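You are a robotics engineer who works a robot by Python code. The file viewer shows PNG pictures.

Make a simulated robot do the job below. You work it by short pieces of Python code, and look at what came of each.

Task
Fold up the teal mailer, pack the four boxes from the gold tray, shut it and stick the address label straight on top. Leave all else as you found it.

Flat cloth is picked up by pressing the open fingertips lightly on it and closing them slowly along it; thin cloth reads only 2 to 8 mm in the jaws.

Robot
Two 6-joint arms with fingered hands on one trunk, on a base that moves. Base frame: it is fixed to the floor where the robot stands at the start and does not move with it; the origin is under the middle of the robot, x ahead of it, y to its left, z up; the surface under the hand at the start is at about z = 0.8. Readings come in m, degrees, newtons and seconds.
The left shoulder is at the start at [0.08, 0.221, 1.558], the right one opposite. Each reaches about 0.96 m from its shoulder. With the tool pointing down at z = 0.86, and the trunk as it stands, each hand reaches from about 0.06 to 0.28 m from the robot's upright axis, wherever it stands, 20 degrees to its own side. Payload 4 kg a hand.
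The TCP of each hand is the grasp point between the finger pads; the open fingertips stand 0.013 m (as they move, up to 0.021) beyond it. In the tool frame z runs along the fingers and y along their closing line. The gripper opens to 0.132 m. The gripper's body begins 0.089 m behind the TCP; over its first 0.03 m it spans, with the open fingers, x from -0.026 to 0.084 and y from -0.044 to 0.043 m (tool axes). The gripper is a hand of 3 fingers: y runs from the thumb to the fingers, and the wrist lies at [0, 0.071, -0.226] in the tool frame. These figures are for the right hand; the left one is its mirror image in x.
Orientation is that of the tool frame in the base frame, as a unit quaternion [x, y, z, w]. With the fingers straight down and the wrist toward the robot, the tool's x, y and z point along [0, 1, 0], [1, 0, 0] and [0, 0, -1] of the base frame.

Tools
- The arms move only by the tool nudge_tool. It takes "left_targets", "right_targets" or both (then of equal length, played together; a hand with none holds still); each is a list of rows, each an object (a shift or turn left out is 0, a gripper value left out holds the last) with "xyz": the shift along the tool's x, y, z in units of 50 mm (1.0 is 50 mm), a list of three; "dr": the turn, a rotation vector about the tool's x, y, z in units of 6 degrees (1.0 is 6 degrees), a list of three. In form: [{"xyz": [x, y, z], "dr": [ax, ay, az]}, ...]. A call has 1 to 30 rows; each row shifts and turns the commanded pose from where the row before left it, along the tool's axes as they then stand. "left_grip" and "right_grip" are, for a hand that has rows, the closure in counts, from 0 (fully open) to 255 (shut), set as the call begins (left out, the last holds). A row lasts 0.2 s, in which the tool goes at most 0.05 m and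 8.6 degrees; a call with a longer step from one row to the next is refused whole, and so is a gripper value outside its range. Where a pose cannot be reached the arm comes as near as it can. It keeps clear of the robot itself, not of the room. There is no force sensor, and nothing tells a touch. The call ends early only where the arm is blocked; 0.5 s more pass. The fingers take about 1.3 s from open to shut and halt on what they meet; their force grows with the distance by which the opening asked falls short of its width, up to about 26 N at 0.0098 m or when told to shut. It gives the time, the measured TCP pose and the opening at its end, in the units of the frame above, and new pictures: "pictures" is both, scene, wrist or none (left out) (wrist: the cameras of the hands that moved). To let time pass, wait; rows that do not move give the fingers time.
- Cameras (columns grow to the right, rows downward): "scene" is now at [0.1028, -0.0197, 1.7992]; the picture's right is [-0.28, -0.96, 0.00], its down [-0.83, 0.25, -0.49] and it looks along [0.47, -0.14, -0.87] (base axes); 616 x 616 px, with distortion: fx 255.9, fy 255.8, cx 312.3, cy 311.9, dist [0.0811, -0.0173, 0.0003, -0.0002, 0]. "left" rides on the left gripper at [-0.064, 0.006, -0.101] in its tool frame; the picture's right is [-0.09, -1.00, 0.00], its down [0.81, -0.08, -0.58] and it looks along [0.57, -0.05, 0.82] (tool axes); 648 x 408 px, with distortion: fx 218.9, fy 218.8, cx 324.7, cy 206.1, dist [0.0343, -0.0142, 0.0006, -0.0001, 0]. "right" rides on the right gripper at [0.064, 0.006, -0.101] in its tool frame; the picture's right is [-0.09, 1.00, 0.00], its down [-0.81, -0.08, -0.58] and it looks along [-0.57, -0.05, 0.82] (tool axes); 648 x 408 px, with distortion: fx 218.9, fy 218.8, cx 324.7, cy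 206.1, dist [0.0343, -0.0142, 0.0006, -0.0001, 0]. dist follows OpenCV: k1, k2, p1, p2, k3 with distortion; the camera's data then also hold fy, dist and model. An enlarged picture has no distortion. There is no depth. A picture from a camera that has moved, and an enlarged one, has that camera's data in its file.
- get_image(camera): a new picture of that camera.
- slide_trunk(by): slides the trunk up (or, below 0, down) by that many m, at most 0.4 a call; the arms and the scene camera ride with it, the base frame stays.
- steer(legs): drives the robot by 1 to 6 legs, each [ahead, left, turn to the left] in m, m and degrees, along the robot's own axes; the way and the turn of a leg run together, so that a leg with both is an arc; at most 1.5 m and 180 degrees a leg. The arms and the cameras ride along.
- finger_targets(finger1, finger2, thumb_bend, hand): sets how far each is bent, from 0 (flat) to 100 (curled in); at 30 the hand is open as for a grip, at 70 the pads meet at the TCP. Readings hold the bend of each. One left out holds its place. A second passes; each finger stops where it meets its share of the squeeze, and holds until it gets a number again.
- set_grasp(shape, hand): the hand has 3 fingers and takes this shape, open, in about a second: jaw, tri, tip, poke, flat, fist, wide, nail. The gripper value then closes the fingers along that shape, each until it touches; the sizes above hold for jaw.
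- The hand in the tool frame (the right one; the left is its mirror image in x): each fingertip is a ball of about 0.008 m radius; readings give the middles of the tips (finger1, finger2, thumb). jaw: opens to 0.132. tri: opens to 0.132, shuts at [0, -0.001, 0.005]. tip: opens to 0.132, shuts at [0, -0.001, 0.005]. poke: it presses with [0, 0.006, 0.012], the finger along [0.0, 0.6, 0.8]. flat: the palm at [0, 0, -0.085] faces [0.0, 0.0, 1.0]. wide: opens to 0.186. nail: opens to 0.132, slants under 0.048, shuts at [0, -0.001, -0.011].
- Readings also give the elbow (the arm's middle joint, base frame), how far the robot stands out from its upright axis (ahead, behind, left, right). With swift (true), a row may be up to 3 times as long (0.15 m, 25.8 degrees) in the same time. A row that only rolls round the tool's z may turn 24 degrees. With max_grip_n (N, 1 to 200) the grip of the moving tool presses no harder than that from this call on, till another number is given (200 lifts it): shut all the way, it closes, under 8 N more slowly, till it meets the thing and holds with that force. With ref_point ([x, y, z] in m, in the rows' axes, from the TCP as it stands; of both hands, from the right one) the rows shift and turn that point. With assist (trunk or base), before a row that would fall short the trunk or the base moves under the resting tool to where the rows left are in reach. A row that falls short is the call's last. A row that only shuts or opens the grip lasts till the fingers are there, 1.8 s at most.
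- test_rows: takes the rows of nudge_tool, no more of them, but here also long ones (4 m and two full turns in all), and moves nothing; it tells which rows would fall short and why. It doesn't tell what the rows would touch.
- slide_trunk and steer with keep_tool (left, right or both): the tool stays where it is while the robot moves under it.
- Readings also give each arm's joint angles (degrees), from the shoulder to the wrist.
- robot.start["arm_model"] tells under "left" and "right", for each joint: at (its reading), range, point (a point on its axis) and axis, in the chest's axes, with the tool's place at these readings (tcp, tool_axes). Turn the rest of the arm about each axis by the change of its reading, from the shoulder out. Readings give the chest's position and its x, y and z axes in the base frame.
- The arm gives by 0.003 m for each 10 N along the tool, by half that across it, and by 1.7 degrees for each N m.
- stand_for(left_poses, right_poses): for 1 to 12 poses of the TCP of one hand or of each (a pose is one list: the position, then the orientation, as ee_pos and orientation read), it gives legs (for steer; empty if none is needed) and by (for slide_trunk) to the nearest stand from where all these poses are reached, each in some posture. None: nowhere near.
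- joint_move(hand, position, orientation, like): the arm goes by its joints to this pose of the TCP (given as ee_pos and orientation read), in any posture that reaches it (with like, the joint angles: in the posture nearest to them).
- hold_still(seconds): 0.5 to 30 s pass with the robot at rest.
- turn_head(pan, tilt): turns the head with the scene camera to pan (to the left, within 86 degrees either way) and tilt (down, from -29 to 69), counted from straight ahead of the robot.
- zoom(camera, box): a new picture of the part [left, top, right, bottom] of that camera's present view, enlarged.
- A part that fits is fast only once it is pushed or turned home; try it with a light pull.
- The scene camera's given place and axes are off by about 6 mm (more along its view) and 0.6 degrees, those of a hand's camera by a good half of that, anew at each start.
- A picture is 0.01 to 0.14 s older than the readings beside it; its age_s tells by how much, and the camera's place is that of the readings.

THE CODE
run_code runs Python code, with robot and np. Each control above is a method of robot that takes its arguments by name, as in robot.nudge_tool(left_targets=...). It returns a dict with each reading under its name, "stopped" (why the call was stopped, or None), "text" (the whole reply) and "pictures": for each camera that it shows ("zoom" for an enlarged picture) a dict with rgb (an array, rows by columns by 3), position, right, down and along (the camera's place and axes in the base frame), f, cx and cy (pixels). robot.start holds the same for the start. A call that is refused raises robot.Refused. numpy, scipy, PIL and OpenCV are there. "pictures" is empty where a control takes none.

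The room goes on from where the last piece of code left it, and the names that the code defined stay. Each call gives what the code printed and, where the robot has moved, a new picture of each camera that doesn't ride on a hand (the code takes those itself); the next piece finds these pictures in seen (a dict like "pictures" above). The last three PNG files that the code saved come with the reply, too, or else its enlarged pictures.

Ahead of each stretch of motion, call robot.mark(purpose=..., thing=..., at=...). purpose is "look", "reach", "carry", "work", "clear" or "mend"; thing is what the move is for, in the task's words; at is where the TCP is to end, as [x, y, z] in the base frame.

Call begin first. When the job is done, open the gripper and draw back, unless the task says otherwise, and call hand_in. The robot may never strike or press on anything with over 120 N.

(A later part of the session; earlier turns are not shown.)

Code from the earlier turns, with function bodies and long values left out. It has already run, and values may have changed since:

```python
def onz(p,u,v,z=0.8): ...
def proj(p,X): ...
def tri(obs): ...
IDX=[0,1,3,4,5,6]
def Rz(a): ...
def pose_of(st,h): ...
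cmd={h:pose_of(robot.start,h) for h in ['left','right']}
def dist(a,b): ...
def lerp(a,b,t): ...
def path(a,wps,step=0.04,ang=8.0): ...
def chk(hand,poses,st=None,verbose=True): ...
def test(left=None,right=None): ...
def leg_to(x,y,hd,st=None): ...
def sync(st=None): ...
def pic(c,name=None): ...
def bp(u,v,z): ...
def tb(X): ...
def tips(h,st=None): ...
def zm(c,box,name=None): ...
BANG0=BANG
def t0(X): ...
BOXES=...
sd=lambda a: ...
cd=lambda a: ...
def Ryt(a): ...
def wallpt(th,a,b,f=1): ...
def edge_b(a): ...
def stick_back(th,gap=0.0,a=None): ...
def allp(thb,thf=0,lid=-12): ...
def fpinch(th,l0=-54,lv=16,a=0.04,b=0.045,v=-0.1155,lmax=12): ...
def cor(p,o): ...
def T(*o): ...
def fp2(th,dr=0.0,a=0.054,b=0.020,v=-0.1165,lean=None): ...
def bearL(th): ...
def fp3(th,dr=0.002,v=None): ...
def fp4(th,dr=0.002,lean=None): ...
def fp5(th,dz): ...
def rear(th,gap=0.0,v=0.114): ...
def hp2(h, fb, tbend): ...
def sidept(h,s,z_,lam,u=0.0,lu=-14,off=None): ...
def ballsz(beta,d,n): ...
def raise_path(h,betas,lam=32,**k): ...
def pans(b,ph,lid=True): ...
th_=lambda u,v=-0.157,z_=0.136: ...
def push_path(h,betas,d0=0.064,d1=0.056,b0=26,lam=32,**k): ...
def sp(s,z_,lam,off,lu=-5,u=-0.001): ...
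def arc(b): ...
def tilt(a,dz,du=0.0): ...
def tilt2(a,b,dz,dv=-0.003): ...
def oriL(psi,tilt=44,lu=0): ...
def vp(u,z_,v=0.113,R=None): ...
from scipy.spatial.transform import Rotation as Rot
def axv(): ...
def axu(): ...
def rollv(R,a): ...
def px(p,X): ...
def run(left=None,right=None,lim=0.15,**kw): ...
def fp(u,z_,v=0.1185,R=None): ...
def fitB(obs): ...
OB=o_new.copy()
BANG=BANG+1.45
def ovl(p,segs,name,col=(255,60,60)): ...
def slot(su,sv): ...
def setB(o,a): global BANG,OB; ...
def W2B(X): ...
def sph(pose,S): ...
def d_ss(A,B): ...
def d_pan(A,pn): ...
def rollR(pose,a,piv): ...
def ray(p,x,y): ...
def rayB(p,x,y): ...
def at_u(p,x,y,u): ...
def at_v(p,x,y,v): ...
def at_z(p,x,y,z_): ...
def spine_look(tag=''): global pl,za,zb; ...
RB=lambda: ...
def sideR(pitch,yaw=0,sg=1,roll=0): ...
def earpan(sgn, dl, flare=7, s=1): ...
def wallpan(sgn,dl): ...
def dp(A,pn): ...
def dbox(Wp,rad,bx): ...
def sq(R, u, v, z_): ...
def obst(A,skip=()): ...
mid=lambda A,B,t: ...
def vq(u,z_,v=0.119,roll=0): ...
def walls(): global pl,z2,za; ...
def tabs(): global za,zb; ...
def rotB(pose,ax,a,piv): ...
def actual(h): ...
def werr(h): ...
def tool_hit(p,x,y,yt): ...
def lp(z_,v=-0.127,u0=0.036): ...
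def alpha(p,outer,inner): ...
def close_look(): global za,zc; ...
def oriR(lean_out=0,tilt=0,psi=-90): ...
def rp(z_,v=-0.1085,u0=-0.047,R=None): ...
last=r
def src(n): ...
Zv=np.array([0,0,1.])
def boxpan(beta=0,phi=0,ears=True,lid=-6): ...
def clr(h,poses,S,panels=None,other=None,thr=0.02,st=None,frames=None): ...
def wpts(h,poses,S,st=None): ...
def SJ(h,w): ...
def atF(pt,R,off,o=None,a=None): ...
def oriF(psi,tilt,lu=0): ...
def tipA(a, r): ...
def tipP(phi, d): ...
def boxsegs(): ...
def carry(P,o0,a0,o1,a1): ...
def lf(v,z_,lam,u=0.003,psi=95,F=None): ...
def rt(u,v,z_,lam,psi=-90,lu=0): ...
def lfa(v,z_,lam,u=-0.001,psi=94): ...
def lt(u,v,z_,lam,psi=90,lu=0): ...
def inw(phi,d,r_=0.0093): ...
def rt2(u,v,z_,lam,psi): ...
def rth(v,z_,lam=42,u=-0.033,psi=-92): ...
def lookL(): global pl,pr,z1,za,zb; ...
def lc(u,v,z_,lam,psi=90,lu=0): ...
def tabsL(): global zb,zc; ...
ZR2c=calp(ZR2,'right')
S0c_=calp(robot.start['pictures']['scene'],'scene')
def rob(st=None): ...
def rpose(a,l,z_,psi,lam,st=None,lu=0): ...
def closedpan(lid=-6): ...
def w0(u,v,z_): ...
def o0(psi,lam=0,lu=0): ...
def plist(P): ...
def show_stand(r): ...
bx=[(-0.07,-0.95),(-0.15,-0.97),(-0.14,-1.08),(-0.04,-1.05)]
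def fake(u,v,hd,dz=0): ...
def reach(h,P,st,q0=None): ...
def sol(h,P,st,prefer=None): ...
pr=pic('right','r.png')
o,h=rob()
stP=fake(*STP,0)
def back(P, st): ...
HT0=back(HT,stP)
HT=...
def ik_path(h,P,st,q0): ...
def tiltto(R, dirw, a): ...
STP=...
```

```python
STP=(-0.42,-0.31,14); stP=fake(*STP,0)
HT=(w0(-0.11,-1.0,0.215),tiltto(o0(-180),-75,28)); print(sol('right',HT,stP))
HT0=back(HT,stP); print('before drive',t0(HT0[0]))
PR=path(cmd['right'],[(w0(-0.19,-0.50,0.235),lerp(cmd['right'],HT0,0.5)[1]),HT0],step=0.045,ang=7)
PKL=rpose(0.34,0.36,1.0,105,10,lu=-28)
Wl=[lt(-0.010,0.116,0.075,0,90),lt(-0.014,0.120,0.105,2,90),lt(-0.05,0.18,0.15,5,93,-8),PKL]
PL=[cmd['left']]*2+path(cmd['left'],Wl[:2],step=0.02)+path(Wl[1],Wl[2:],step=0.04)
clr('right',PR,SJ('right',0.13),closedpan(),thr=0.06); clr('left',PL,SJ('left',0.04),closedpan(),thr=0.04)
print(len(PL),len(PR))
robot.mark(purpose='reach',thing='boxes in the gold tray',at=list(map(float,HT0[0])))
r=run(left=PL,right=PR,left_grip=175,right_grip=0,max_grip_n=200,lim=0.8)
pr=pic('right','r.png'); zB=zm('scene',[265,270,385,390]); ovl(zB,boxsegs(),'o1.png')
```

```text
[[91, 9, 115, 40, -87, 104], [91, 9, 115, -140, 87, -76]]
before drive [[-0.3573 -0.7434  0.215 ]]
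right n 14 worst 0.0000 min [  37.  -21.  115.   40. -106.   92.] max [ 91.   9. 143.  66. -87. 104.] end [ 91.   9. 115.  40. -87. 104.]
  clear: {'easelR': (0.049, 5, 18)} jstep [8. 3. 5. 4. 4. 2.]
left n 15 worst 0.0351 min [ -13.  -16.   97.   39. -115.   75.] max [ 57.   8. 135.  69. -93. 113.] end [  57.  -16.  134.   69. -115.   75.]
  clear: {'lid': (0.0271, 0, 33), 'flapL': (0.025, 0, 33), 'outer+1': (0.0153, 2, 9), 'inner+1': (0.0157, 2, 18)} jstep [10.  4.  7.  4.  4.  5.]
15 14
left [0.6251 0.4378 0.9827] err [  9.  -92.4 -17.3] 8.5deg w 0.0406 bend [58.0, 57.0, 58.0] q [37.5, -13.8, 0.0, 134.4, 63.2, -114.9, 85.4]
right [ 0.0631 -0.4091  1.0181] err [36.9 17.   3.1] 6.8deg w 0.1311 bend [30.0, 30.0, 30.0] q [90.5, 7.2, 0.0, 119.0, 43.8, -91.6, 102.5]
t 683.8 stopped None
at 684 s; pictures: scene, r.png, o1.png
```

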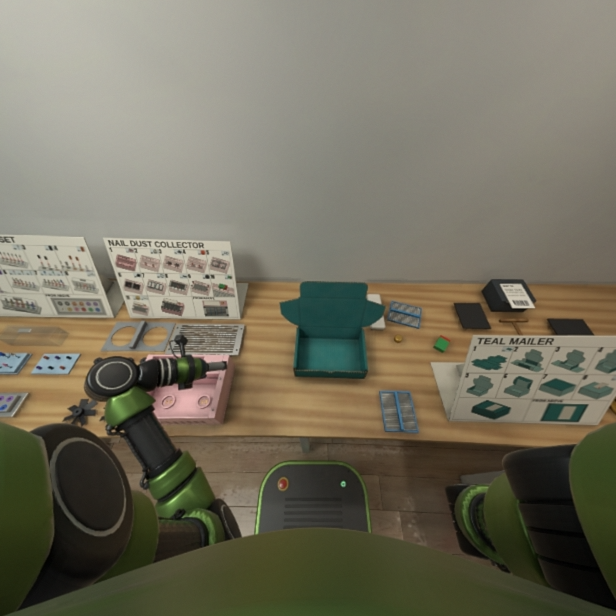

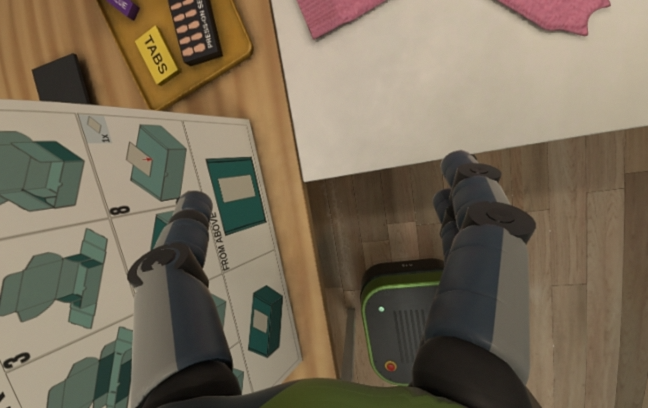

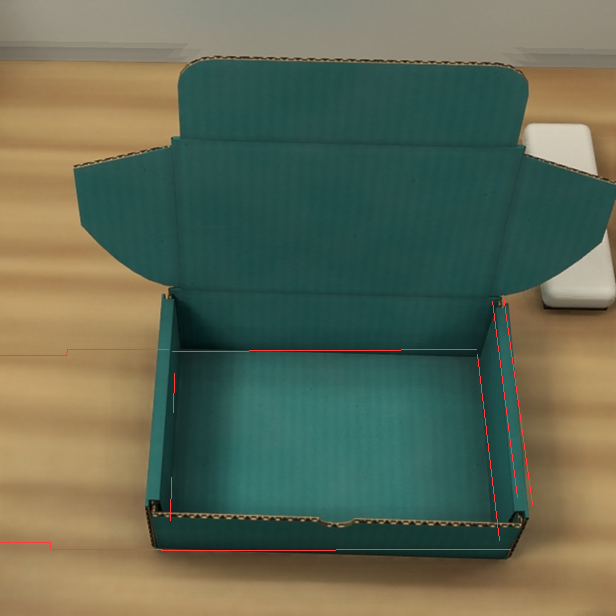

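```python
print(last['text'][:600])
prA=pr; zA=zm('right',[90,0,270,120],'a.png')
X,e=tri([(prA,303,181),(S0c_,424,417)]); print('white corner',t0(X).round(3),e)
print([t0(onz(prA,x,y,X[2]))[0].round(3).tolist() for x,y in ((303,181),(648,126),(270,0))])
o,a,res=fitB([(zB,155,547,-0.0775,0.1175,0.0),(zB,508,558,-0.0775,-0.1185,0.0),(zB,179,347,0.075,0.110,0.0025),(zB,481,354,0.075,-0.110,0.0025)]); print(tb(np.r_[o,0.8]),a-BANG,res)
setB(o,a); print(t0(OB),BANG)
print('easel', [t0(onz(prA,x,y,0.8))[0].round(3).tolist() for x,y in ((249,119),(301,362))], 'edge',[t0(onz(prA,x,y,0.8))[0].round(3).tolist() for x,y in ((272,10),(333,350))])
```

```text
time: 683.8
left_ee_pos: [0.6251, 0.4378, 0.9827]
left_orientation: [0.104, 0.972, -0.122, 0.171]
left_grip_width: 0.0406
left_shape: jaw
left_bend: [58.0, 57.0, 58.0]
left_fingertips: [[-0.0117, 0.0279, 0.0053], [0.0127, 0.0293, 0.006], [0.0002, -0.029, 0.0043]]
left_joint angles: [37.5, -13.8, 0.0, 134.4, 63.2, -114.9, 85.4]
left_elbow: [0.2721, 0.4796, 1.0345]
left hand out of reach, approached as far as the arm can: row 13 (row 13: joint 5 at its end (1 is at the shoulder); short by 0.017 m and 1.0 degrees)
right_ee_pos: [0.0631, -0.4091, 1.0181]
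right_orientation: [-0.497, 0.835, -0.172, 
white corner [[-0.261 -0.726 -0.007]] [0.00329712098943468, 0.0032971209894346884]
[[-0.258, -0.727, -0.007], [-0.706, -0.715, -0.007], [-0.263, -0.989, -0.007]]
[-0.0004  0.0011  0.    ] -1.9758656750976051 [[ 0.1  0.8]
 [-0.7 -0.1]
 [ 0.4  1. ]
 [ 0.2 -1.7]]
[[ 0.0146 -0.0589  0.    ]] -22.96082542276401
easel [[-0.193, -0.837, 0.0], [-0.19, -0.405, 0.0]] edge [[-0.265, -0.971, 0.0], [-0.254, -0.427, 0.0]]
at 684 s; pictures: a.png
```

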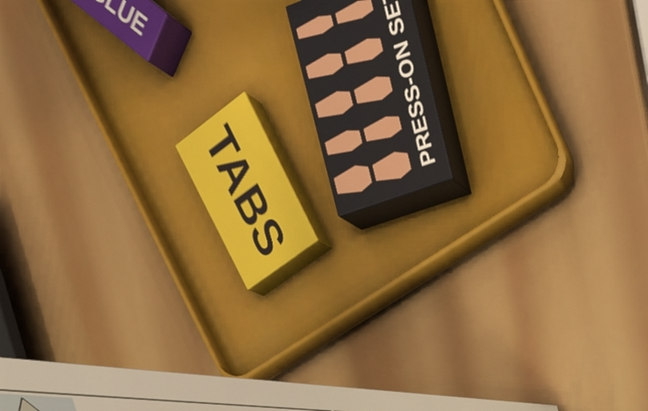

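```python
sync()
def ride(P,st):
    o1,h1=rob(st); o0_,h0=rob(); M=Rz(h1-h0); return (o1+M@(P[0]-o0_),M@P[1])
u0_,v0_=t0(rob()[0])[0][:2]
for t_ in (0.3,0.6,1.0):
    st=fake(u0_+(STP[0]-u0_)*t_,v0_+(STP[1]-v0_)*t_,STP[2]*t_)
    clr('right',[ride(cmd['right'],st)],SJ('right',0.13),closedpan(),st=st,thr=0.08); clr('left',[ride(cmd['left'],st)],SJ('left',0.04),closedpan(),st=st,thr=0.08)
tg=w0(STP[0],STP[1],0); lg=leg_to(tg[0],tg[1],BANG0+STP[2]); print(lg)
```

```text
right n 1 worst 0.0000 min [ 90.   7. 119.  43. -91. 103.] max [ 90.   7. 119.  43. -91. 103.] end [ 90.   7. 119.  43. -91. 103.]
  clear: {} jstep 
left n 1 worst 0.0000 min [  37.  -13.  134.   63. -115.   86.] max [  37.  -13.  134.   63. -115.   86.] end [  37.  -13.  134.   63. -115.   86.]
  clear: {'pink': (0.0736, 0, 9)} jstep 
right n 1 worst 0.0000 min [ 90.   7. 119.  43. -91. 103.] max [ 90.   7. 119.  43. -91. 103.] end [ 90.   7. 119.  43. -91. 103.]
  clear: {'easelR': (0.0401, 0, 18)} jstep 
left n 1 worst 0.0000 min [  37.  -13.  134.   63. -115.   86.] max [  37.  -13.  134.   63. -115.   86.] end [  37.  -13.  134.   63. -115.   86.]
  clear: {} jstep 
right n 1 worst 0.0000 min [ 90.   7. 119.  43. -91. 103.] max [ 90.   7. 119.  43. -91. 103.] end [ 90.   7. 119.  43. -91. 103.]
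  clear: {} jstep 
left n 1 worst 0.0000 min [  37.  -13.  134.   63. -115.   86.] max [  37.  -13.  134.   63. -115.   86.] end [  37.  -13.  134.   63. -115.   86.]
  clear: {} jstep 
[0.03163707983355972, -0.31830487479836267, 14.115040252333596]
at 684 s; pictures: none, as the robot has not moved
```

```python
robot.mark(purpose='reach',thing='boxes in the gold tray',at=list(map(float,ride(cmd['right'],stP)[0])))
r=robot.steer(legs=[lg]); last=r; sync(); print(r['stopped'],r['robot x, y, heading'],t0(rob()[0]),r['chest position'],t0(cmd['right'][0]))
prB=pic('right','r.png')
```

```text
None [0.1201, -0.003, -7.0] [[-0.4211 -0.3148 -0.8   ]] [0.1204, -0.0033, 1.4052] [[-0.0928 -0.9678  0.2175]]
at 686 s; pictures: scene, r.png
```

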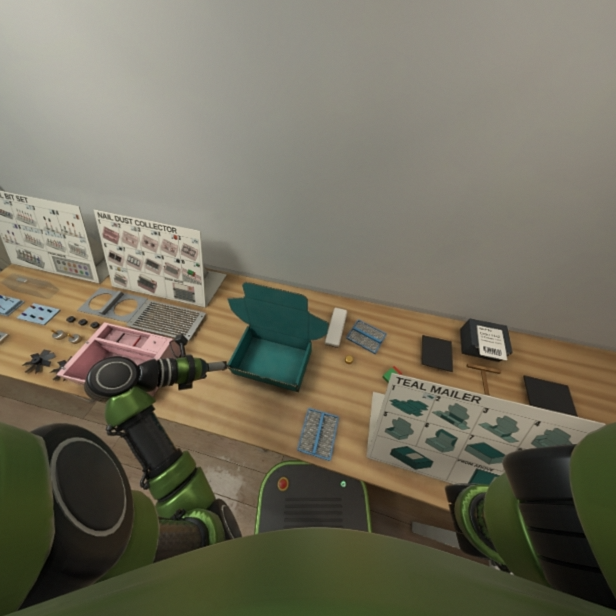

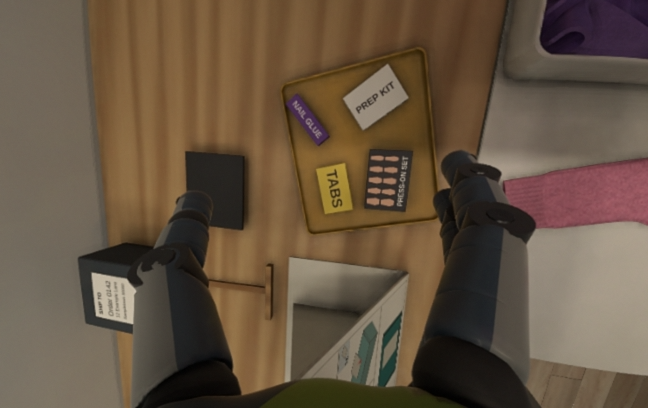

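```python
zT1=zm('right',[300,135,430,225],'a.png'); zT2=zm('right',[275,55,425,155],'b.png'); zLab=zm('right',[60,225,200,345],'c.png')
```

```text
at 686 s; pictures: a.png, b.png, c.png
```

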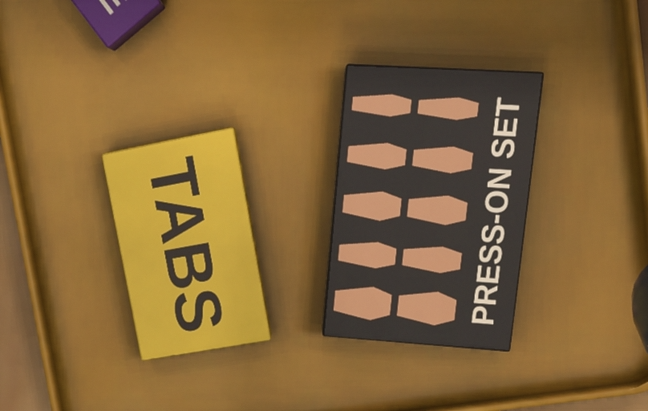

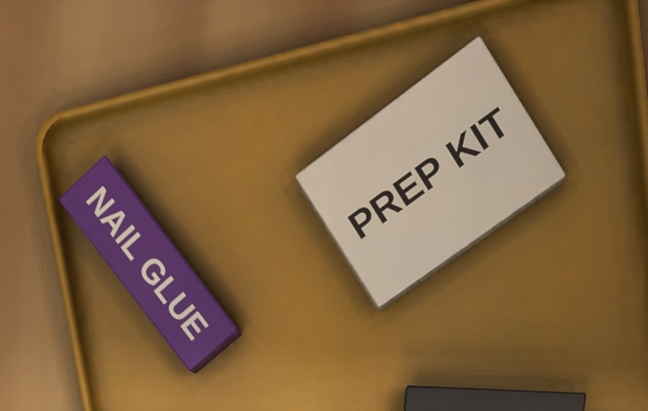

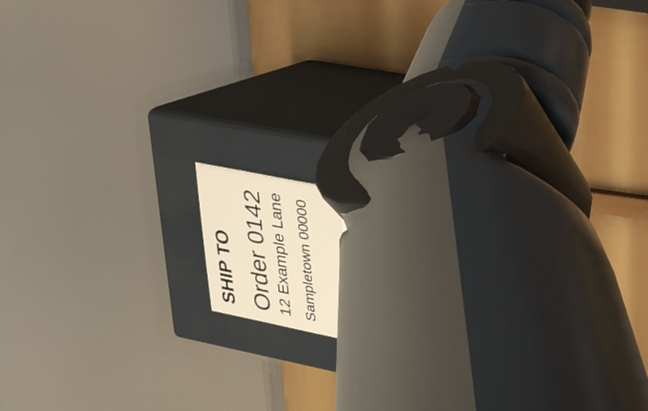

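```python
def T0(*o):
    X,e=tri(list(o)); return t0(X)[0].round(4),round(max(e),4)
print('tabs',[T0((zA,*a),(zT1,*b)) for a,b in (((176,146),(103,155)),((245,92),(233,128)),((319,236),(270,340)),((248,288),(142,360)))])
print('set',[T0((zA,*a),(zT1,*b)) for a,b in (((287,7),(348,66)),((338,215),(323,334)),((451,176),(510,350)))])
print('glue',[T0((zA,*a),(zT2,*b)) for a,b in (((147,60),(190,368)),((168,15),(239,331)))])
print('prep',[T0((ZR2c,*a),(zT2,*b)) for a,b in (((606,207),(296,177)),((608,279),(379,305)))],[T0((ZR2c,*a),(zT2,*b)) for a,b in (((606,207),(379,305)),((608,279),(564,174)))])
def vert(p,top,bot):
    # height of a vertical edge whose top is known (world)
    o=np.array(p['position']); d=ray(p,*bot); t=((top[:2]-o[:2])@d[:2])/(d[:2]@d[:2]); return round((o+d*t)[2]-0.8,4)
for nm,a,b,bt,pp in (('tabs',(319,236),(270,340),(330,246),zT1),('set',(451,176),(510,350),(471,194),zT1),('set',(338,215),(323,334),(361,228),zT1),('glue',(147,60),(190,368),(172,77),zT2)):
    X,e=tri([(zA,*a),(pp,*b)]); print(nm,'top',round(X[2]-0.8,4),'bottom',vert(zA,X,bt))
print('tray rim',T0((zA,560,150),(prB,443,218)),T0((zA,232,372),(prB,306,233)))
print(t0(zT1['position']),t0(zA['position']))
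```

```text
tabs [(array([-0.0466, -0.9817,  0.0154]), 0.0002), (array([-0.0883, -0.9926,  0.0152]), 0.0003), (array([-0.1064, -0.9261,  0.0162]), 0.0008), (array([-0.064, -0.915,  0.016]), 0.0002)]
set [(array([-0.1224, -1.0131,  0.0202]), 0.0001), (array([-0.1223, -0.9297,  0.0207]), 0.0003), (array([-0.1795, -0.9298,  0.0215]), 0.0003)]
glue [(array([-0.047 , -1.016 ,  0.0184]), 0.0005), (array([-0.0636, -1.0291,  0.0186]), 0.0004)]
prep [(array([-0.0965, -1.0758, -0.0019]), 0.0204), (array([-0.1275, -1.0264,  0.0562]), 0.0178)] [(array([-0.109 , -1.0412,  0.0115]), 0.0017), (array([-0.1655, -1.0818,  0.0157]), 0.0001)]
tabs top 0.0162 bottom 0.0092
set top 0.0215 bottom 0.0071
set top 0.0207 bottom 0.0075
glue top 0.0184 bottom 0.0072
tray rim (array([-0.2292, -0.926 ,  0.0214]), 0.0001) (array([-0.0372, -0.8825,  0.0125]), 0.0031)
[[-0.114  -0.9857  0.3409]] [[-0.3544 -0.7269  0.3406]]
at 686 s; pictures: none, as the robot has not moved
```

```python
def rect(p,px,z_):
    Q=np.array([t0(onz(p,x,y,0.8+z_))[0] for x,y in px]); c=Q.mean(0)
    a=(Q[1]-Q[0]+Q[2]-Q[3])/2; b=(Q[3]-Q[0]+Q[2]-Q[1])/2
    an=np.degrees(np.arctan2(a[1],a[0])); bn=np.degrees(np.arctan2(b[1],b[0]))
    return dict(c=c.round(4),wa=round(np.linalg.norm(a),4),wb=round(np.linalg.norm(b),4),aa=round(an,1),ab=round(bn,1))
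BX={'tabs':rect(zT1,[(103,155),(233,128),(270,340),(142,360)],0.016),'set':rect(zT1,[(348,66),(543,73),(510,350),(323,334)],0.021),
    'glue':rect(zT2,[(60,200),(107,155),(239,331),(190,368)],0.0185),'prep':rect(zT2,[(296,177),(379,305),(564,174),(480,37)],0.016)}
for k,b in BX.items(): print(k,b)
TRAY=np.array([t0(onz(prB,x,y,0.815))[0] for x,y in ((283,84),(425,46),(443,218),(306,235))]); print(TRAY.round(3))
for k,psis in (('set',(-180,)),('tabs',(-165,)),('prep',(-126,-216,54)),('glue',(-142,38))):
    for psi in psis: print(k,psi,sol('right',(w0(*BX[k]['c'][:2],0.018),o0(psi)),last)[:1],sol('right',(w0(*BX[k]['c'][:2],0.09),o0(psi)),last)[:1])
```

```text
tabs {'c': array([-0.0763, -0.9538,  0.016 ]), 'wa': np.float64(0.0432), 'wb': np.float64(0.0692), 'aa': np.float64(-165.5), 'ab': np.float64(104.3)}
set {'c': array([-0.151 , -0.9717,  0.021 ]), 'wa': np.float64(0.057), 'wb': np.float64(0.0834), 'aa': np.float64(-179.7), 'ab': np.float64(90.2)}
glue {'c': array([-0.0311, -1.0505,  0.0185]), 'wa': np.float64(0.0215), 'wb': np.float64(0.0739), 'aa': np.float64(-139.8), 'ab': np.float64(131.6)}
prep {'c': array([-0.1227, -1.0809,  0.016 ]), 'wa': np.float64(0.0505), 'wb': np.float64(0.0692), 'aa': np.float64(127.4), 'ab': np.float64(-142.7)}
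[[ 0.008 -1.098  0.015]
 [-0.178 -1.142  0.015]
 [-0.231 -0.925  0.015]
 [-0.036 -0.878  0.015]]
set -180 [[95, 13, 82, 39, -88, 100]] [[95, 14, 93, 40, -98, 108]]
tabs -165 [[86, 16, 78, 40, -91, 95]] [[86, 17, 89, 41, -100, 103]]
prep -126 [] [[92, 48, 38, 31, -112, 53]]
prep -216 [[92, 26, 63, 29, -61, 130]] [[92, 26, 76, 27, -72, 137]]
prep 54 [[81, 29, 59, -36, -69, -114]] [[81, 29, 72, -34, -79, -121]]
glue -142 [[84, 48, 25, 37, -88, 65]] [[84, 41, 49, 38, -102, 76]]
glue 38 [[71, 37, 45, 139, 80, 91]] [[71, 35, 61, 140, 91, 82]]
at 686 s; pictures: none, as the robot has not moved
```

```python
def go(left=None,right=None,**kw):
    for h,P in (('left',left),('right',right)):
        if P:
            e,Q=chk(h,P,verbose=False); assert e<0.0015,(h,e)
    return run(left=left,right=right,**kw)
def gw(w): return int(round(255*(1-w/0.132)))
def tips0(h):
    P,R=pose_of(last,h); return t0(np.array([P+R@np.array(t) for t in last[h+'_fingertips']])).round(4)
c=BX['set']['c']
H=(w0(c[0],c[1],0.085),o0(-180))
PR=path(cmd['right'],[H],step=0.03,ang=6)
clr('right',PR,SJ('right',0.1),thr=0.05)
robot.mark(purpose='reach',thing='PRESS-ON SET box',at=list(map(float,w0(c[0],c[1],0.02))))
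r=go(right=PR,right_grip=gw(0.071),lim=0.2)
print(tips0('right')); prC=pic('right','r.png')
q=np.ravel(proj(prC,w0(-0.12,-0.965,0.018))); zC=zm('right',[q[0]-130,q[1]-85,q[0]+130,q[1]+85],'a.png')
```

```text
right n 5 worst 0.0000 min [ 91.   8.  92.  40. -97. 104.] max [ 95.  14. 115.  43. -93. 107.] end [ 95.  14.  92.  40. -97. 107.]
  clear: {'wtable': (0.0467, 4, 0)} jstep [1. 2. 7. 1. 1. 1.]
left [0.5328 0.2276 0.9822] err [-0.3  0.9 -1. ] 0.2deg w 0.0406 bend [58.0, 57.0, 58.0] q [37.6, -13.8, 0.0, 134.4, 63.1, -114.9, 85.4]
right [ 0.1388 -0.7127  0.8859] err [1.7 0.4 0.9] 0.2deg w 0.07 bend [49.0, 49.0, 49.0] q [95.3, 14.2, 0.0, 92.2, 40.0, -97.3, 107.0]
t 688.7 stopped None
[[-0.1926 -0.9833  0.0801]
 [-0.1924 -0.9582  0.0812]
 [-0.1059 -0.9708  0.0825]]
at 689 s; pictures: scene, r.png, a.png
```

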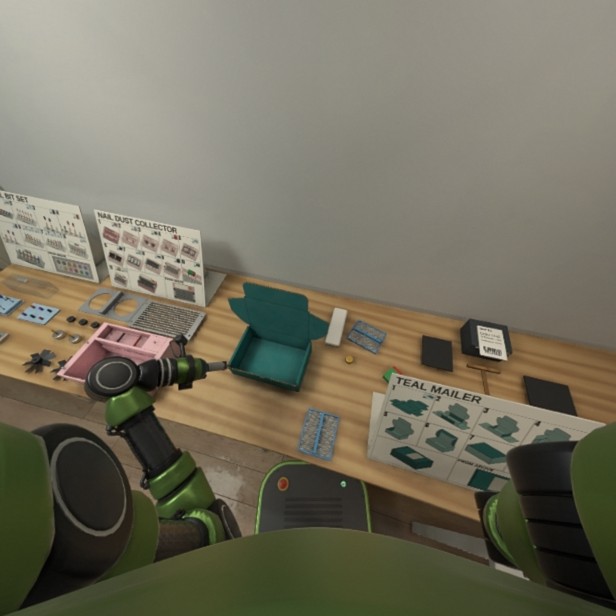

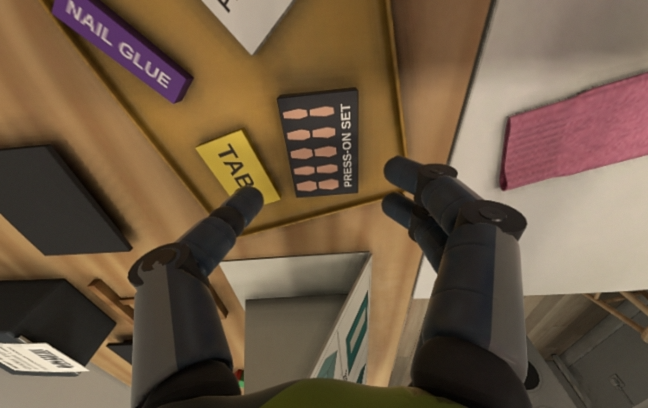

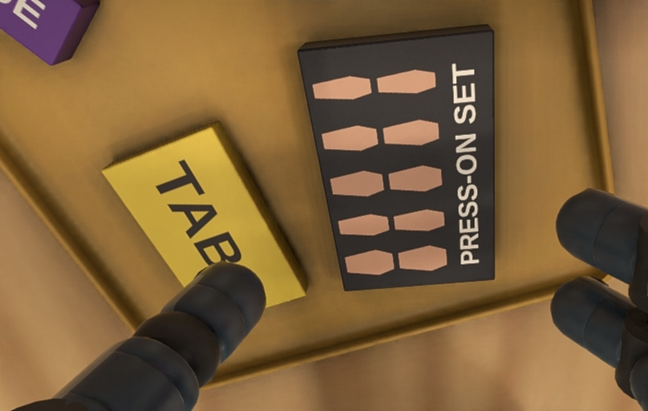

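```python
print('set',[T0((zC,*a),(zT1,*b)) for a,b in (((299,51),(348,66)),((493,32),(543,73)),((494,279),(510,350)),((344,290),(323,334)))])
print('tabs',[T0((zC,*a),(zT1,*b)) for a,b in (((102,171),(103,155)),((211,127),(233,128)),((305,294),(270,340)))])
print('glue',[T0((zC,*a),(zT2,*b)) for a,b in (((51,64),(190,368)),((76,19),(239,331)))])
print('prep',T0((prC,252,54),(zT2,379,305)))
X,e=tri([(zC,51,64),(zT2,190,368)]); print('glue bottom',vert(zC,X,(72,58)))
X,e=tri([(zC,211,127),(zT1,233,128)]); print('tabs bottom',vert(zC,X,(218,122)))
X,e=tri([(zC,299,51),(zT1,348,66)]); print('set bottom',vert(zC,X,(305,42)))
zz=zm('right',[225,115,285,165],'b.png'); zy=zm('right',[160,60,210,110],'c.png')
```

```text
set [(array([-0.1223, -1.0138,  0.0175]), 0.0005), (array([-0.1797, -1.0141,  0.0177]), 0.0003), (array([-0.1799, -0.9297,  0.0186]), 0.0004), (array([-0.1221, -0.9297,  0.0188]), 0.0004)]
tabs [(array([-0.0463, -0.9822,  0.0144]), 0.0006), (array([-0.088 , -0.9933,  0.0139]), 0.0006), (array([-0.1051, -0.9253,  0.0129]), 0.0007)]
glue [(array([-0.0471, -1.0168,  0.0178]), 0.0004), (array([-0.0652, -1.0285,  0.0271]), 0.0002)]
prep (array([-0.1104, -1.0407,  0.0135]), 0.0004)
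glue bottom 0.0064
tabs bottom 0.0074
set bottom 0.0046
at 689 s; pictures: b.png, c.png
```

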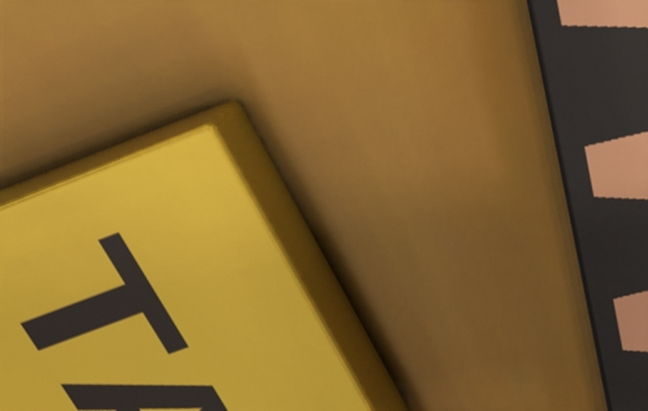

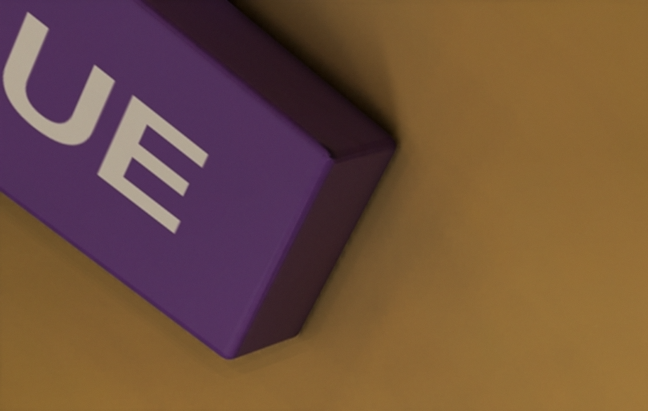

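```python
for zf_ in (0.003,0.005):
    for nm,p_,bt,tp in (('tabs',zz,(238,101),(213,124)),('glue',zy,(397,143),(332,160)),('glue',zy,(298,333),(229,358)),('set',zC,(305,42),(299,51))):
        B_=onz(p_,*bt,0.8+zf_); print(zf_,nm,t0(B_)[0].round(4),'top',vert(p_,B_,tp))
print([t0(onz(prC,x,y,0.8+zz_))[0].round(3).tolist() for x,y,zz_ in ((388,10,0.012),(407,150,0.012))])
```

```text
0.003 tabs [-0.0869 -0.9929  0.003 ] top 0.0111
0.003 glue [-0.0608 -1.0308  0.003 ] top 0.0147
0.003 glue [-0.0448 -1.0165  0.003 ] top 0.0148
0.003 set [-0.1214 -1.0145  0.003 ] top 0.0164
0.005 tabs [-0.0876 -0.9934  0.005 ] top 0.013
0.005 glue [-0.0619 -1.0308  0.005 ] top 0.0165
0.005 glue [-0.046  -1.0167  0.005 ] top 0.0167
0.005 set [-0.1217 -1.0147  0.005 ] top 0.0182
[[-0.198, -1.055, 0.012], [-0.222, -0.965, 0.012]]
at 689 s; pictures: none, as the robot has not moved
```

```python
G=(w0(-0.1528,-0.9722,0.0182),o0(-180))
PR=path(cmd['right'],[(G[0]+0.02*Zv,G[1])],step=0.025)+path((G[0]+0.02*Zv,G[1]),[G],step=0.008)
r=go(right=PR,show=False); print(tips0('right'),last['right_grip_width'])
r=go(right=[G],right_grip=255,max_grip_n=10,show=False); print(tips0('right'),last['right_grip_width'],last['time'])
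robot.mark(purpose='carry',thing='PRESS-ON SET box',at=list(map(float,bp(0,0.045,0.016))))
U1=(G[0]+0.04*Zv,G[1])
r=go(right=[(G[0]+dz*Zv,G[1]) for dz in (0.008,0.02,0.04)]); pr=pic('right','r.png')
```

```text
[[-0.1953 -0.9818  0.0149]
 [-0.1951 -0.9567  0.016 ]
 [-0.1087 -0.9693  0.0173]] 0.07
[[-0.1848 -0.9822  0.014 ]
 [-0.1852 -0.9584  0.0122]
 [-0.1161 -0.9697  0.0148]] 0.053 691.7
left [0.5328 0.2276 0.9822] err [-0.3  0.9 -1. ] 0.2deg w 0.0406 bend [58.0, 57.0, 58.0] q [37.6, -13.8, 0.0, 134.4, 63.1, -114.9, 85.4]
right [ 0.1367 -0.714   0.8599] err [ 1.5 -1.1  1.7] 0.2deg w 0.0528 bend [54.0, 54.0, 54.0] q [95.6, 13.7, 0.0, 88.5, 39.8, -94.2, 104.1]
t 692.9 stopped None
at 693 s; pictures: scene, r.png
```

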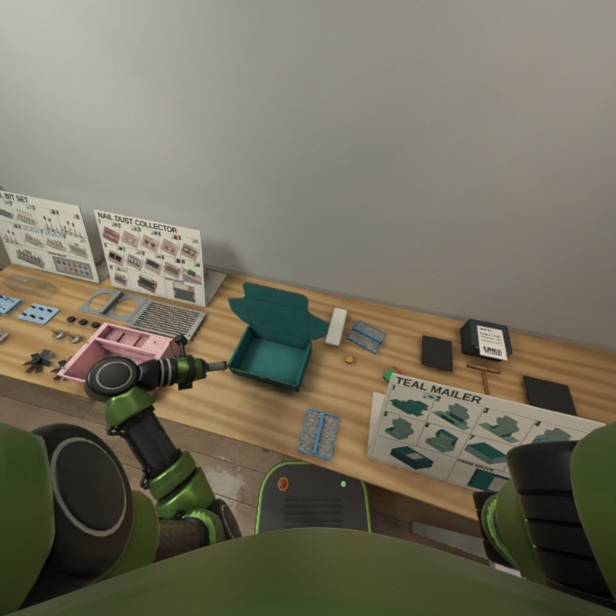

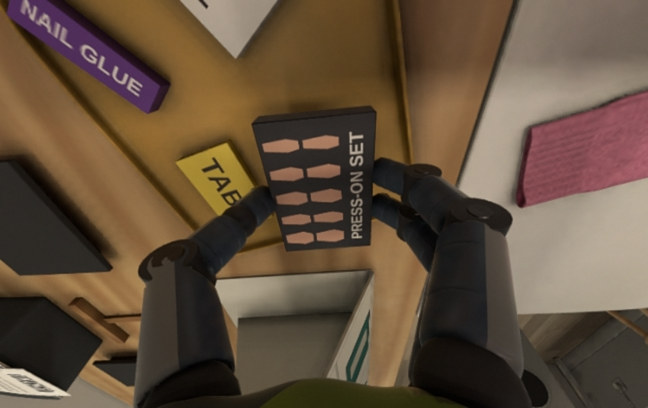

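```python
from scipy.interpolate import PchipInterpolator, CubicSpline
from scipy.spatial.transform import Slerp, RotationSpline
def flow(P0,W,step=0.044,ang=7.5,ease=(0.45,0.75),ease_end=(0.75,0.45)):
    K=[P0]+list(W); d=[max(np.linalg.norm(b[0]-a[0])/step,dist(a,b)[1]/ang,1e-3) for a,b in zip(K[:-1],K[1:])]
    t=np.r_[0,np.cumsum(d)]; fp=PchipInterpolator(t,np.array([k[0] for k in K])); fr=RotationSpline(t,Rot.from_matrix(np.array([k[1] for k in K])))
    tt=np.linspace(0,t[-1],400); Pp=fp(tt); Rr=fr(tt)
    ds=np.maximum(np.linalg.norm(np.diff(Pp,axis=0),axis=1)/step,np.degrees((Rr[:-1].inv()*Rr[1:]).magnitude())/ang); s=np.r_[0,np.cumsum(ds)]
    n=max(1,int(np.ceil(s[-1]-sum(ease)-sum(ease_end)))); w=np.array(list(ease)+[1]*n+list(ease_end)); ss=np.cumsum(w)/w.sum()*s[-1]
    ti=np.interp(ss,s,tt); return [(fp(x),fr(x).as_matrix()) for x in ti]
def heldbox(S,L,Wd,zb=0.015):
    return np.r_[S,[[x,y,zb-0.004,0.004] for x in (-L/2,0,L/2) for y in (-Wd/2+0.004,Wd/2-0.004)]]
MID=[(w0(-0.085,-0.93,0.21),tiltto(o0(-176),-65,12)),(w0(0.0,-0.81,0.335),tiltto(o0(-163),-45,22)),(w0(0.065,-0.62,0.345),tiltto(o0(-143),-15,22)),(w0(0.06,-0.41,0.32),tiltto(o0(-120),15,20)),(w0(0.0,-0.20,0.215),tiltto(o0(-100),40,12))]
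def inB(u,v,z_,lam=0,psi=-90): return (bp(u,v,z_),oriL(psi,lam))
tgt=inB(-0.008,0.041,0.0207,5); ap=inB(-0.012,0.036,0.115,5)
PR=flow(cmd['right'],MID+[inB(-0.016,-0.03,0.15,5,-92),ap])
S_=heldbox(SJ('right',0.057),0.084,0.057)
OLp=wpts('left',[cmd['left']],SJ('left',0.04))
print(len(PR)); Q=clr('right',PR,S_,closedpan(),other=OLp,thr=0.05); print(Q[::3].round())
clr('right',path(ap,[tgt],step=0.02),heldbox(SJ('right',0.066),0.084,0.057),closedpan(),other=OLp,thr=0.03,st=ik_path('right',None,last,Q[-1]))
zB=zm('scene',[215,275,335,395]); ovl(zB,boxsegs(),'o1.png')
test(right=PR[:30])
```

```text
30
right n 30 worst 0.0128 min [ -39.   -2.   89.   24. -109.  106.] max [ 94.  19. 147.  45. -70. 147.] end [-39.  19.  89.  25. -70. 145.]
  clear: {'easelR': (0.0163, 6, 36), 'fw': (0.0346, 29, 37), 'lid': (0.0355, 29, 33), 'outer+1': (0.0491, 29, 18), 'inner+1': (0.0434, 29, 18)} jstep [8. 4. 9. 3. 4. 3.]
[[  94.   13.   92.   40.  -95.  106.]
 [  88.   11.  112.   41. -100.  115.]
 [  80.   12.  129.   43. -105.  124.]
 [  68.   11.  141.   45. -108.  132.]
 [  50.    8.  147.   44. -108.  137.]
 [  31.    8.  147.   44. -108.  142.]
 [   9.    3.  147.   37. -103.  143.]
 [ -13.   -2.  142.   28.  -92.  143.]
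 [ -28.    2.  126.   24.  -85.  146.]
 [ -37.   14.  100.   26.  -77.  147.]]
right n 5 worst 0.0000 min [-39.  19.  73.  26. -67. 137.] max [-39.  19.  86.  29. -56. 143.] end [-39.  19.  73.  29. -56. 137.]
  clear: {'bench': (0.0036, 4, 37), 'fw': (0.0217, 4, 37), 'lid': (0.0135, 4, 33), 'floor': (0.0011, 4, 37), 'outer+1': (0.0103, 4, 22), 'inner+1': (0.0023, 4, 22)} jstep [0. 0. 4. 1. 3. 2.]
right hand would fall short: row 13, 14, 15, 16, 17 (row 13: joint 3 at its end (1 is at the shoulder); short by 0.022 m and 2.0 degrees; another posture of the arm reaches the last pose; with assist the robot looks for a place from which the rows are in reach)
right fingertips at the last pose, as now bent (base frame): [[0.621, 0.083, 0.908], [0.599, 0.093, 0.908], [0.637, 0.152, 0.915]]
at 693 s; pictures: scene, o1.png
```

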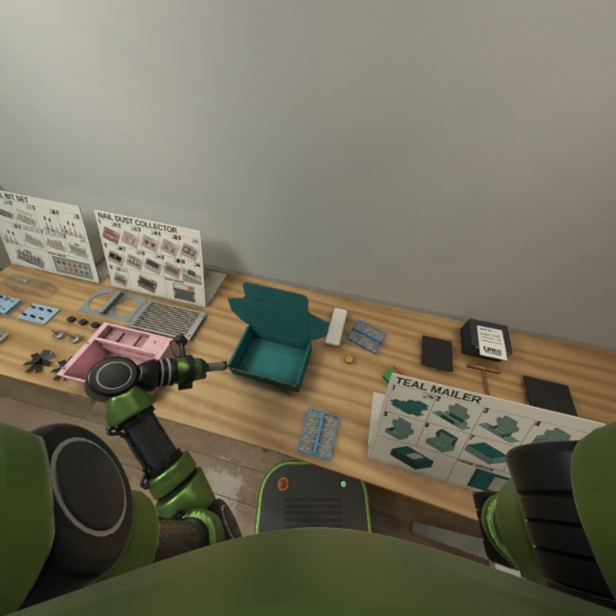

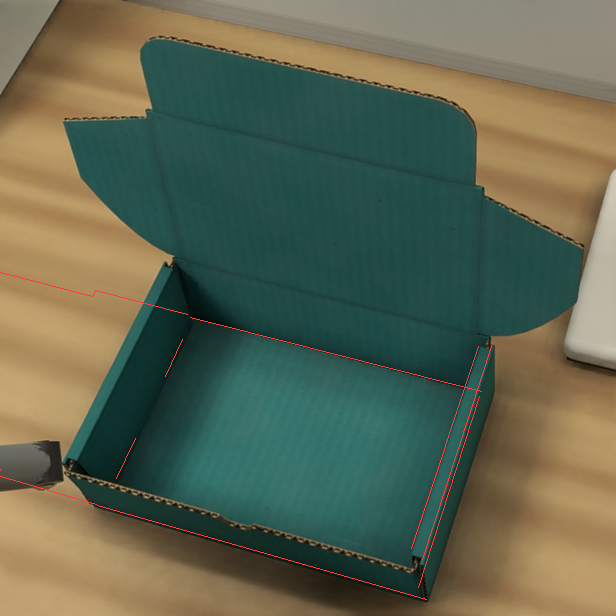

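```python
MID=[(w0(-0.075,-0.955,0.235),tiltto(o0(-176),-62,12)),(w0(0.025,-0.835,0.335),tiltto(o0(-163),-42,22)),(w0(0.10,-0.63,0.335),tiltto(o0(-143),-15,22)),(w0(0.085,-0.41,0.315),tiltto(o0(-120),15,19)),(w0(0.005,-0.20,0.215),tiltto(o0(-100),40,11))]
tgt=inB(-0.010,0.038,0.0207,5); ap=inB(-0.014,0.032,0.115,5)
PR=flow(cmd['right'],MID+[inB(-0.018,-0.035,0.15,5,-92),ap],step=0.046,ease_end=(0.8,0.6))
print(len(PR)); Q=clr('right',PR,S_,closedpan(),other=OLp,thr=0.05)
test(right=PR[:30])
```

```text
30
right n 30 worst 0.0000 min [ -39.   -0.   90.   25. -107.  106.] max [ 95.  18. 144.  45. -71. 147.] end [-39.  18.  90.  25. -71. 145.]
  clear: {'easelR': (0.0301, 7, 37), 'fw': (0.0332, 29, 37), 'lid': (0.0374, 29, 33), 'inner+1': (0.0462, 29, 18)} jstep [7. 4. 9. 3. 4. 4.]
every row is in reach
right fingertips at the last pose, as now bent (base frame): [[0.617, 0.08, 0.908], [0.595, 0.09, 0.908], [0.633, 0.149, 0.915]]
at 693 s; pictures: scene
```

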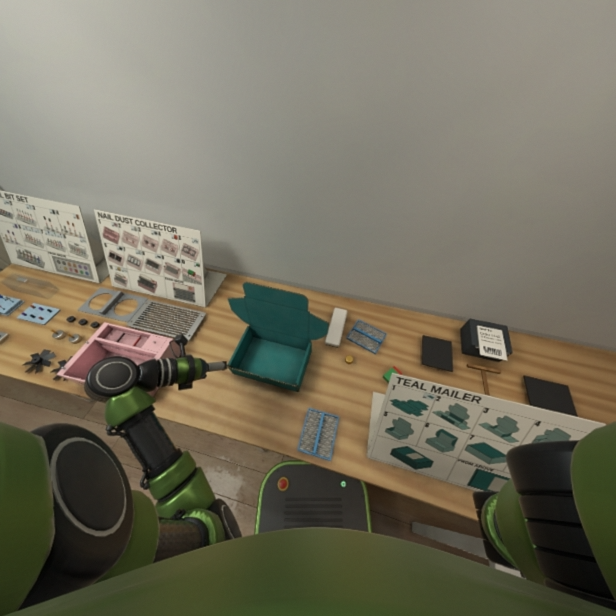

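```python
r=go(right=PR,lim=1.3)
print(tips('right').round(4),werr('right')); pr=pic('right'); ovl(pr,boxsegs(),'o2.png')
```

```text
left [0.5339 0.2306 0.9827] err [ 0.8  3.9 -0.5] 0.4deg w 0.0406 bend [58.0, 57.0, 58.0] q [37.7, -13.9, 0.0, 134.5, 63.2, -115.0, 85.4]
right [0.6196 0.1165 0.9145] err [ 1.4  1.7 -0.5] 0.3deg w 0.0527 bend [54.0, 54.0, 54.0] q [-39.6, 17.9, 0.0, 90.8, 25.2, -70.9, 145.6]
t 700.2 stopped None
[[-0.0015  0.      0.107 ]
 [-0.0253 -0.      0.1052]
 [-0.0136  0.0685  0.1139]] (array([ 0.6,  2.1, -0.5]), array([ 0.1 ,  0.22, -0.12]))
at 700 s; pictures: scene, o2.png
```

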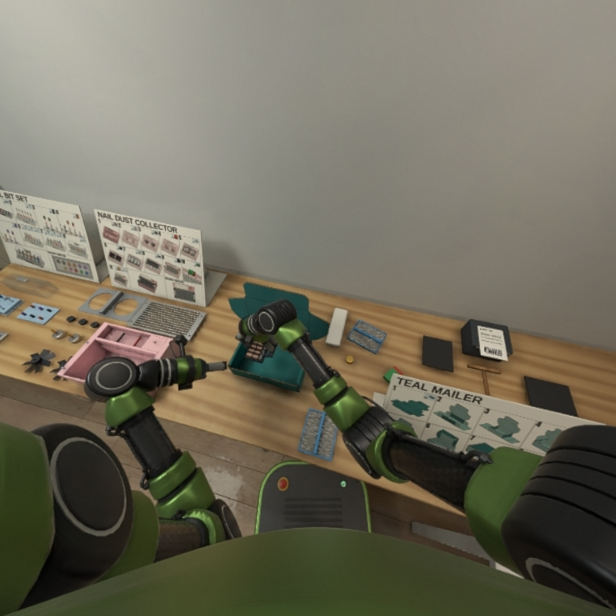

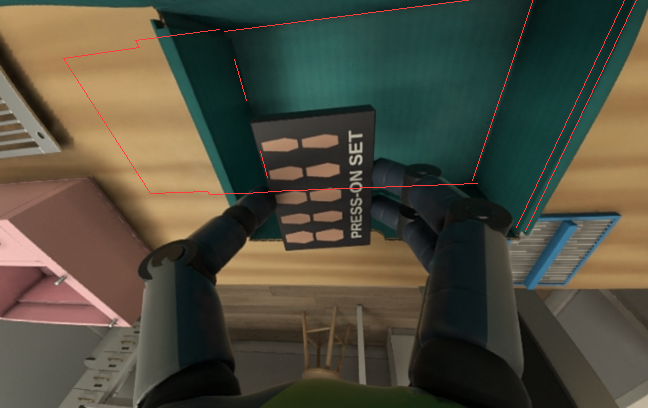

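```python
tgt=inB(-0.0105,0.036,0.0205,5)
PR=[lerp(cmd['right'],tgt,t_) for t_ in (0.2,0.5,0.75,0.9,0.97,1.0)]
r=go(right=PR,show=False); print(tips('right').round(4),werr('right'))
robot.mark(purpose='clear',thing='PRESS-ON SET box',at=list(map(float,ap[0])))
r=go(right=[tgt],right_grip=gw(0.066),show=False); print(last['right_grip_width'])
pr=pic('right'); ovl(pr,boxsegs(),'o2.png')
```

```text
[[ 0.0025  0.0052  0.0142]
 [-0.0213  0.005   0.0122]
 [-0.0098  0.0737  0.0207]] (array([1. , 3.3, 1. ]), array([-0.08, -0.05, -0.02]))
0.0651
at 703 s; pictures: scene, o2.png
```

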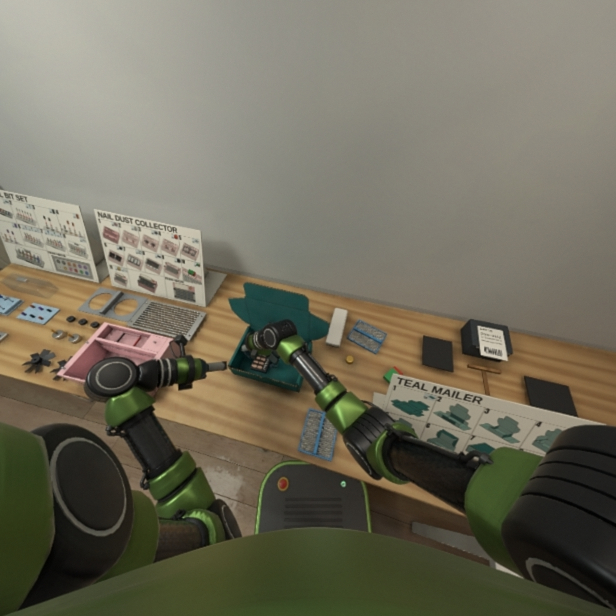

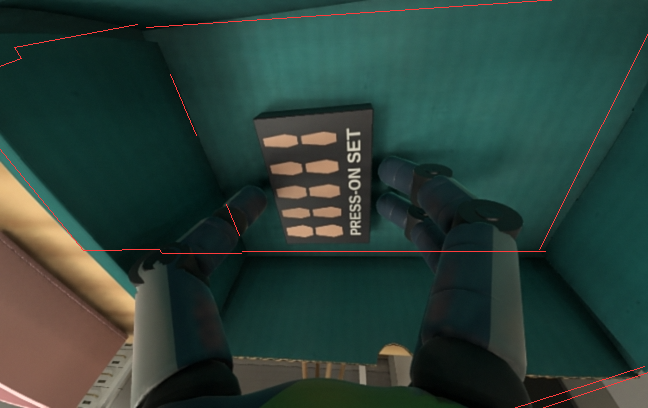

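```python
def midw(psi_tray):
    ps_=[psi_tray+(-90-psi_tray)*f for f in (0.05,0.2,0.42,0.67,0.89)]
    return [(w0(-0.075,-0.965,0.235),tiltto(o0(ps_[0]),-62,12)),(w0(0.025,-0.835,0.335),tiltto(o0(ps_[1]),-42,22)),(w0(0.10,-0.63,0.335),tiltto(o0(ps_[2]),-15,22)),(w0(0.085,-0.41,0.315),tiltto(o0(ps_[3]),15,19)),(w0(0.005,-0.20,0.215),tiltto(o0(ps_[4]),40,11))]
c=BX['prep']['c'][:2]+0.007*np.array([cd(37.3),sd(37.3)])+0.0015*np.array([cd(127.4),sd(127.4)])
H=(w0(c[0],c[1],0.07),o0(-232.6))
M=midw(-200)[::-1]; M[-1]=(w0(-0.07,-0.99,0.23),tiltto(o0(-212),-62,12))
W=[inB(-0.013,0.032,0.07,5),inB(-0.018,0.0,0.125,5,-91)]+M+[H]
PR=flow(cmd['right'],W,step=0.048,ang=8.2,ease=(0.35,0.7),ease_end=(0.7,0.4))
print(len(PR)); Q=clr('right',PR,SJ('right',0.066),closedpan(),other=OLp,thr=0.04)
test(right=PR[:30])
```

```text
31
right n 31 worst 0.0000 min [ -39.   -0.   76.   16. -100.  138.] max [ 89.  24. 145.  38. -59. 155.] end [ 89.  24.  76.  16. -62. 155.]
  clear: {'bench': (0.0205, 0, 9), 'lid': (0.0195, 0, 33), 'floor': (0.018, 0, 9), 'outer+1': (0.0181, 0, 22), 'inner+1': (0.0109, 0, 22)} jstep [ 7.  4. 10.  3.  7.  3.]
every row is in reach
right fingertips at the last pose, as now bent (base frame): [[0.113, -0.782, 0.883], [0.136, -0.774, 0.883], [0.15, -0.856, 0.886]]
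at 703 s; pictures: scene
```

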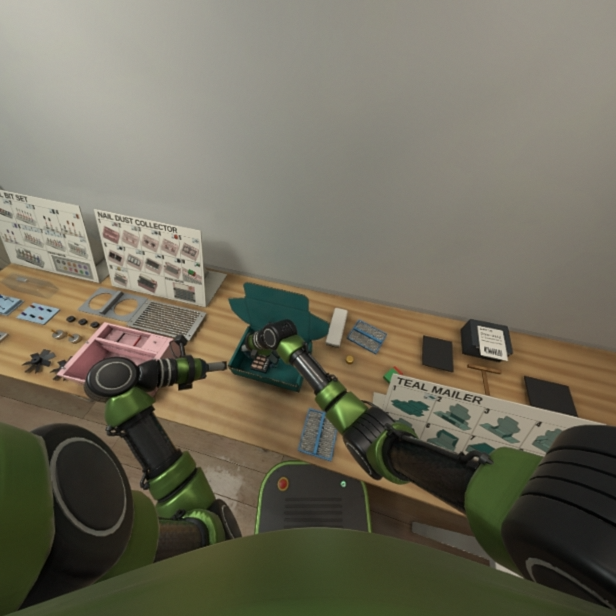

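```python
PR=flow(cmd['right'],W,step=0.049,ang=8.4,ease=(0.4,0.8),ease_end=(0.5,)); print(len(PR))
assert len(PR)<=30
robot.mark(purpose='reach',thing='PREP KIT box',at=list(map(float,w0(c[0],c[1],0.018))))
r=go(right=PR,lim=1.3)
print(tips0('right')); prD=pic('right','r.png')
q=np.ravel(proj(prD,w0(c[0],c[1],0.015))); zD=zm('right',[q[0]-110,q[1]-70,q[0]+110,q[1]+70],'a.png')
```

```text
30
left [0.5341 0.2273 0.9836] err [1.  0.6 0.4] 0.3deg w 0.0406 bend [58.0, 57.0, 58.0] q [37.6, -13.8, 0.0, 134.4, 63.1, -114.9, 85.4]
right [ 0.1309 -0.8187  0.8687] err [ 0.2  3.1 -1.3] 0.2deg w 0.0652 bend [50.0, 50.0, 50.0] q [89.6, 22.9, 0.0, 77.1, 16.4, -63.4, 154.4]
t 710.0 stopped None
[[-0.1538 -1.0485  0.0639]
 [-0.1336 -1.0332  0.0646]
 [-0.0934 -1.1057  0.0638]]
at 710 s; pictures: scene, r.png, a.png
```

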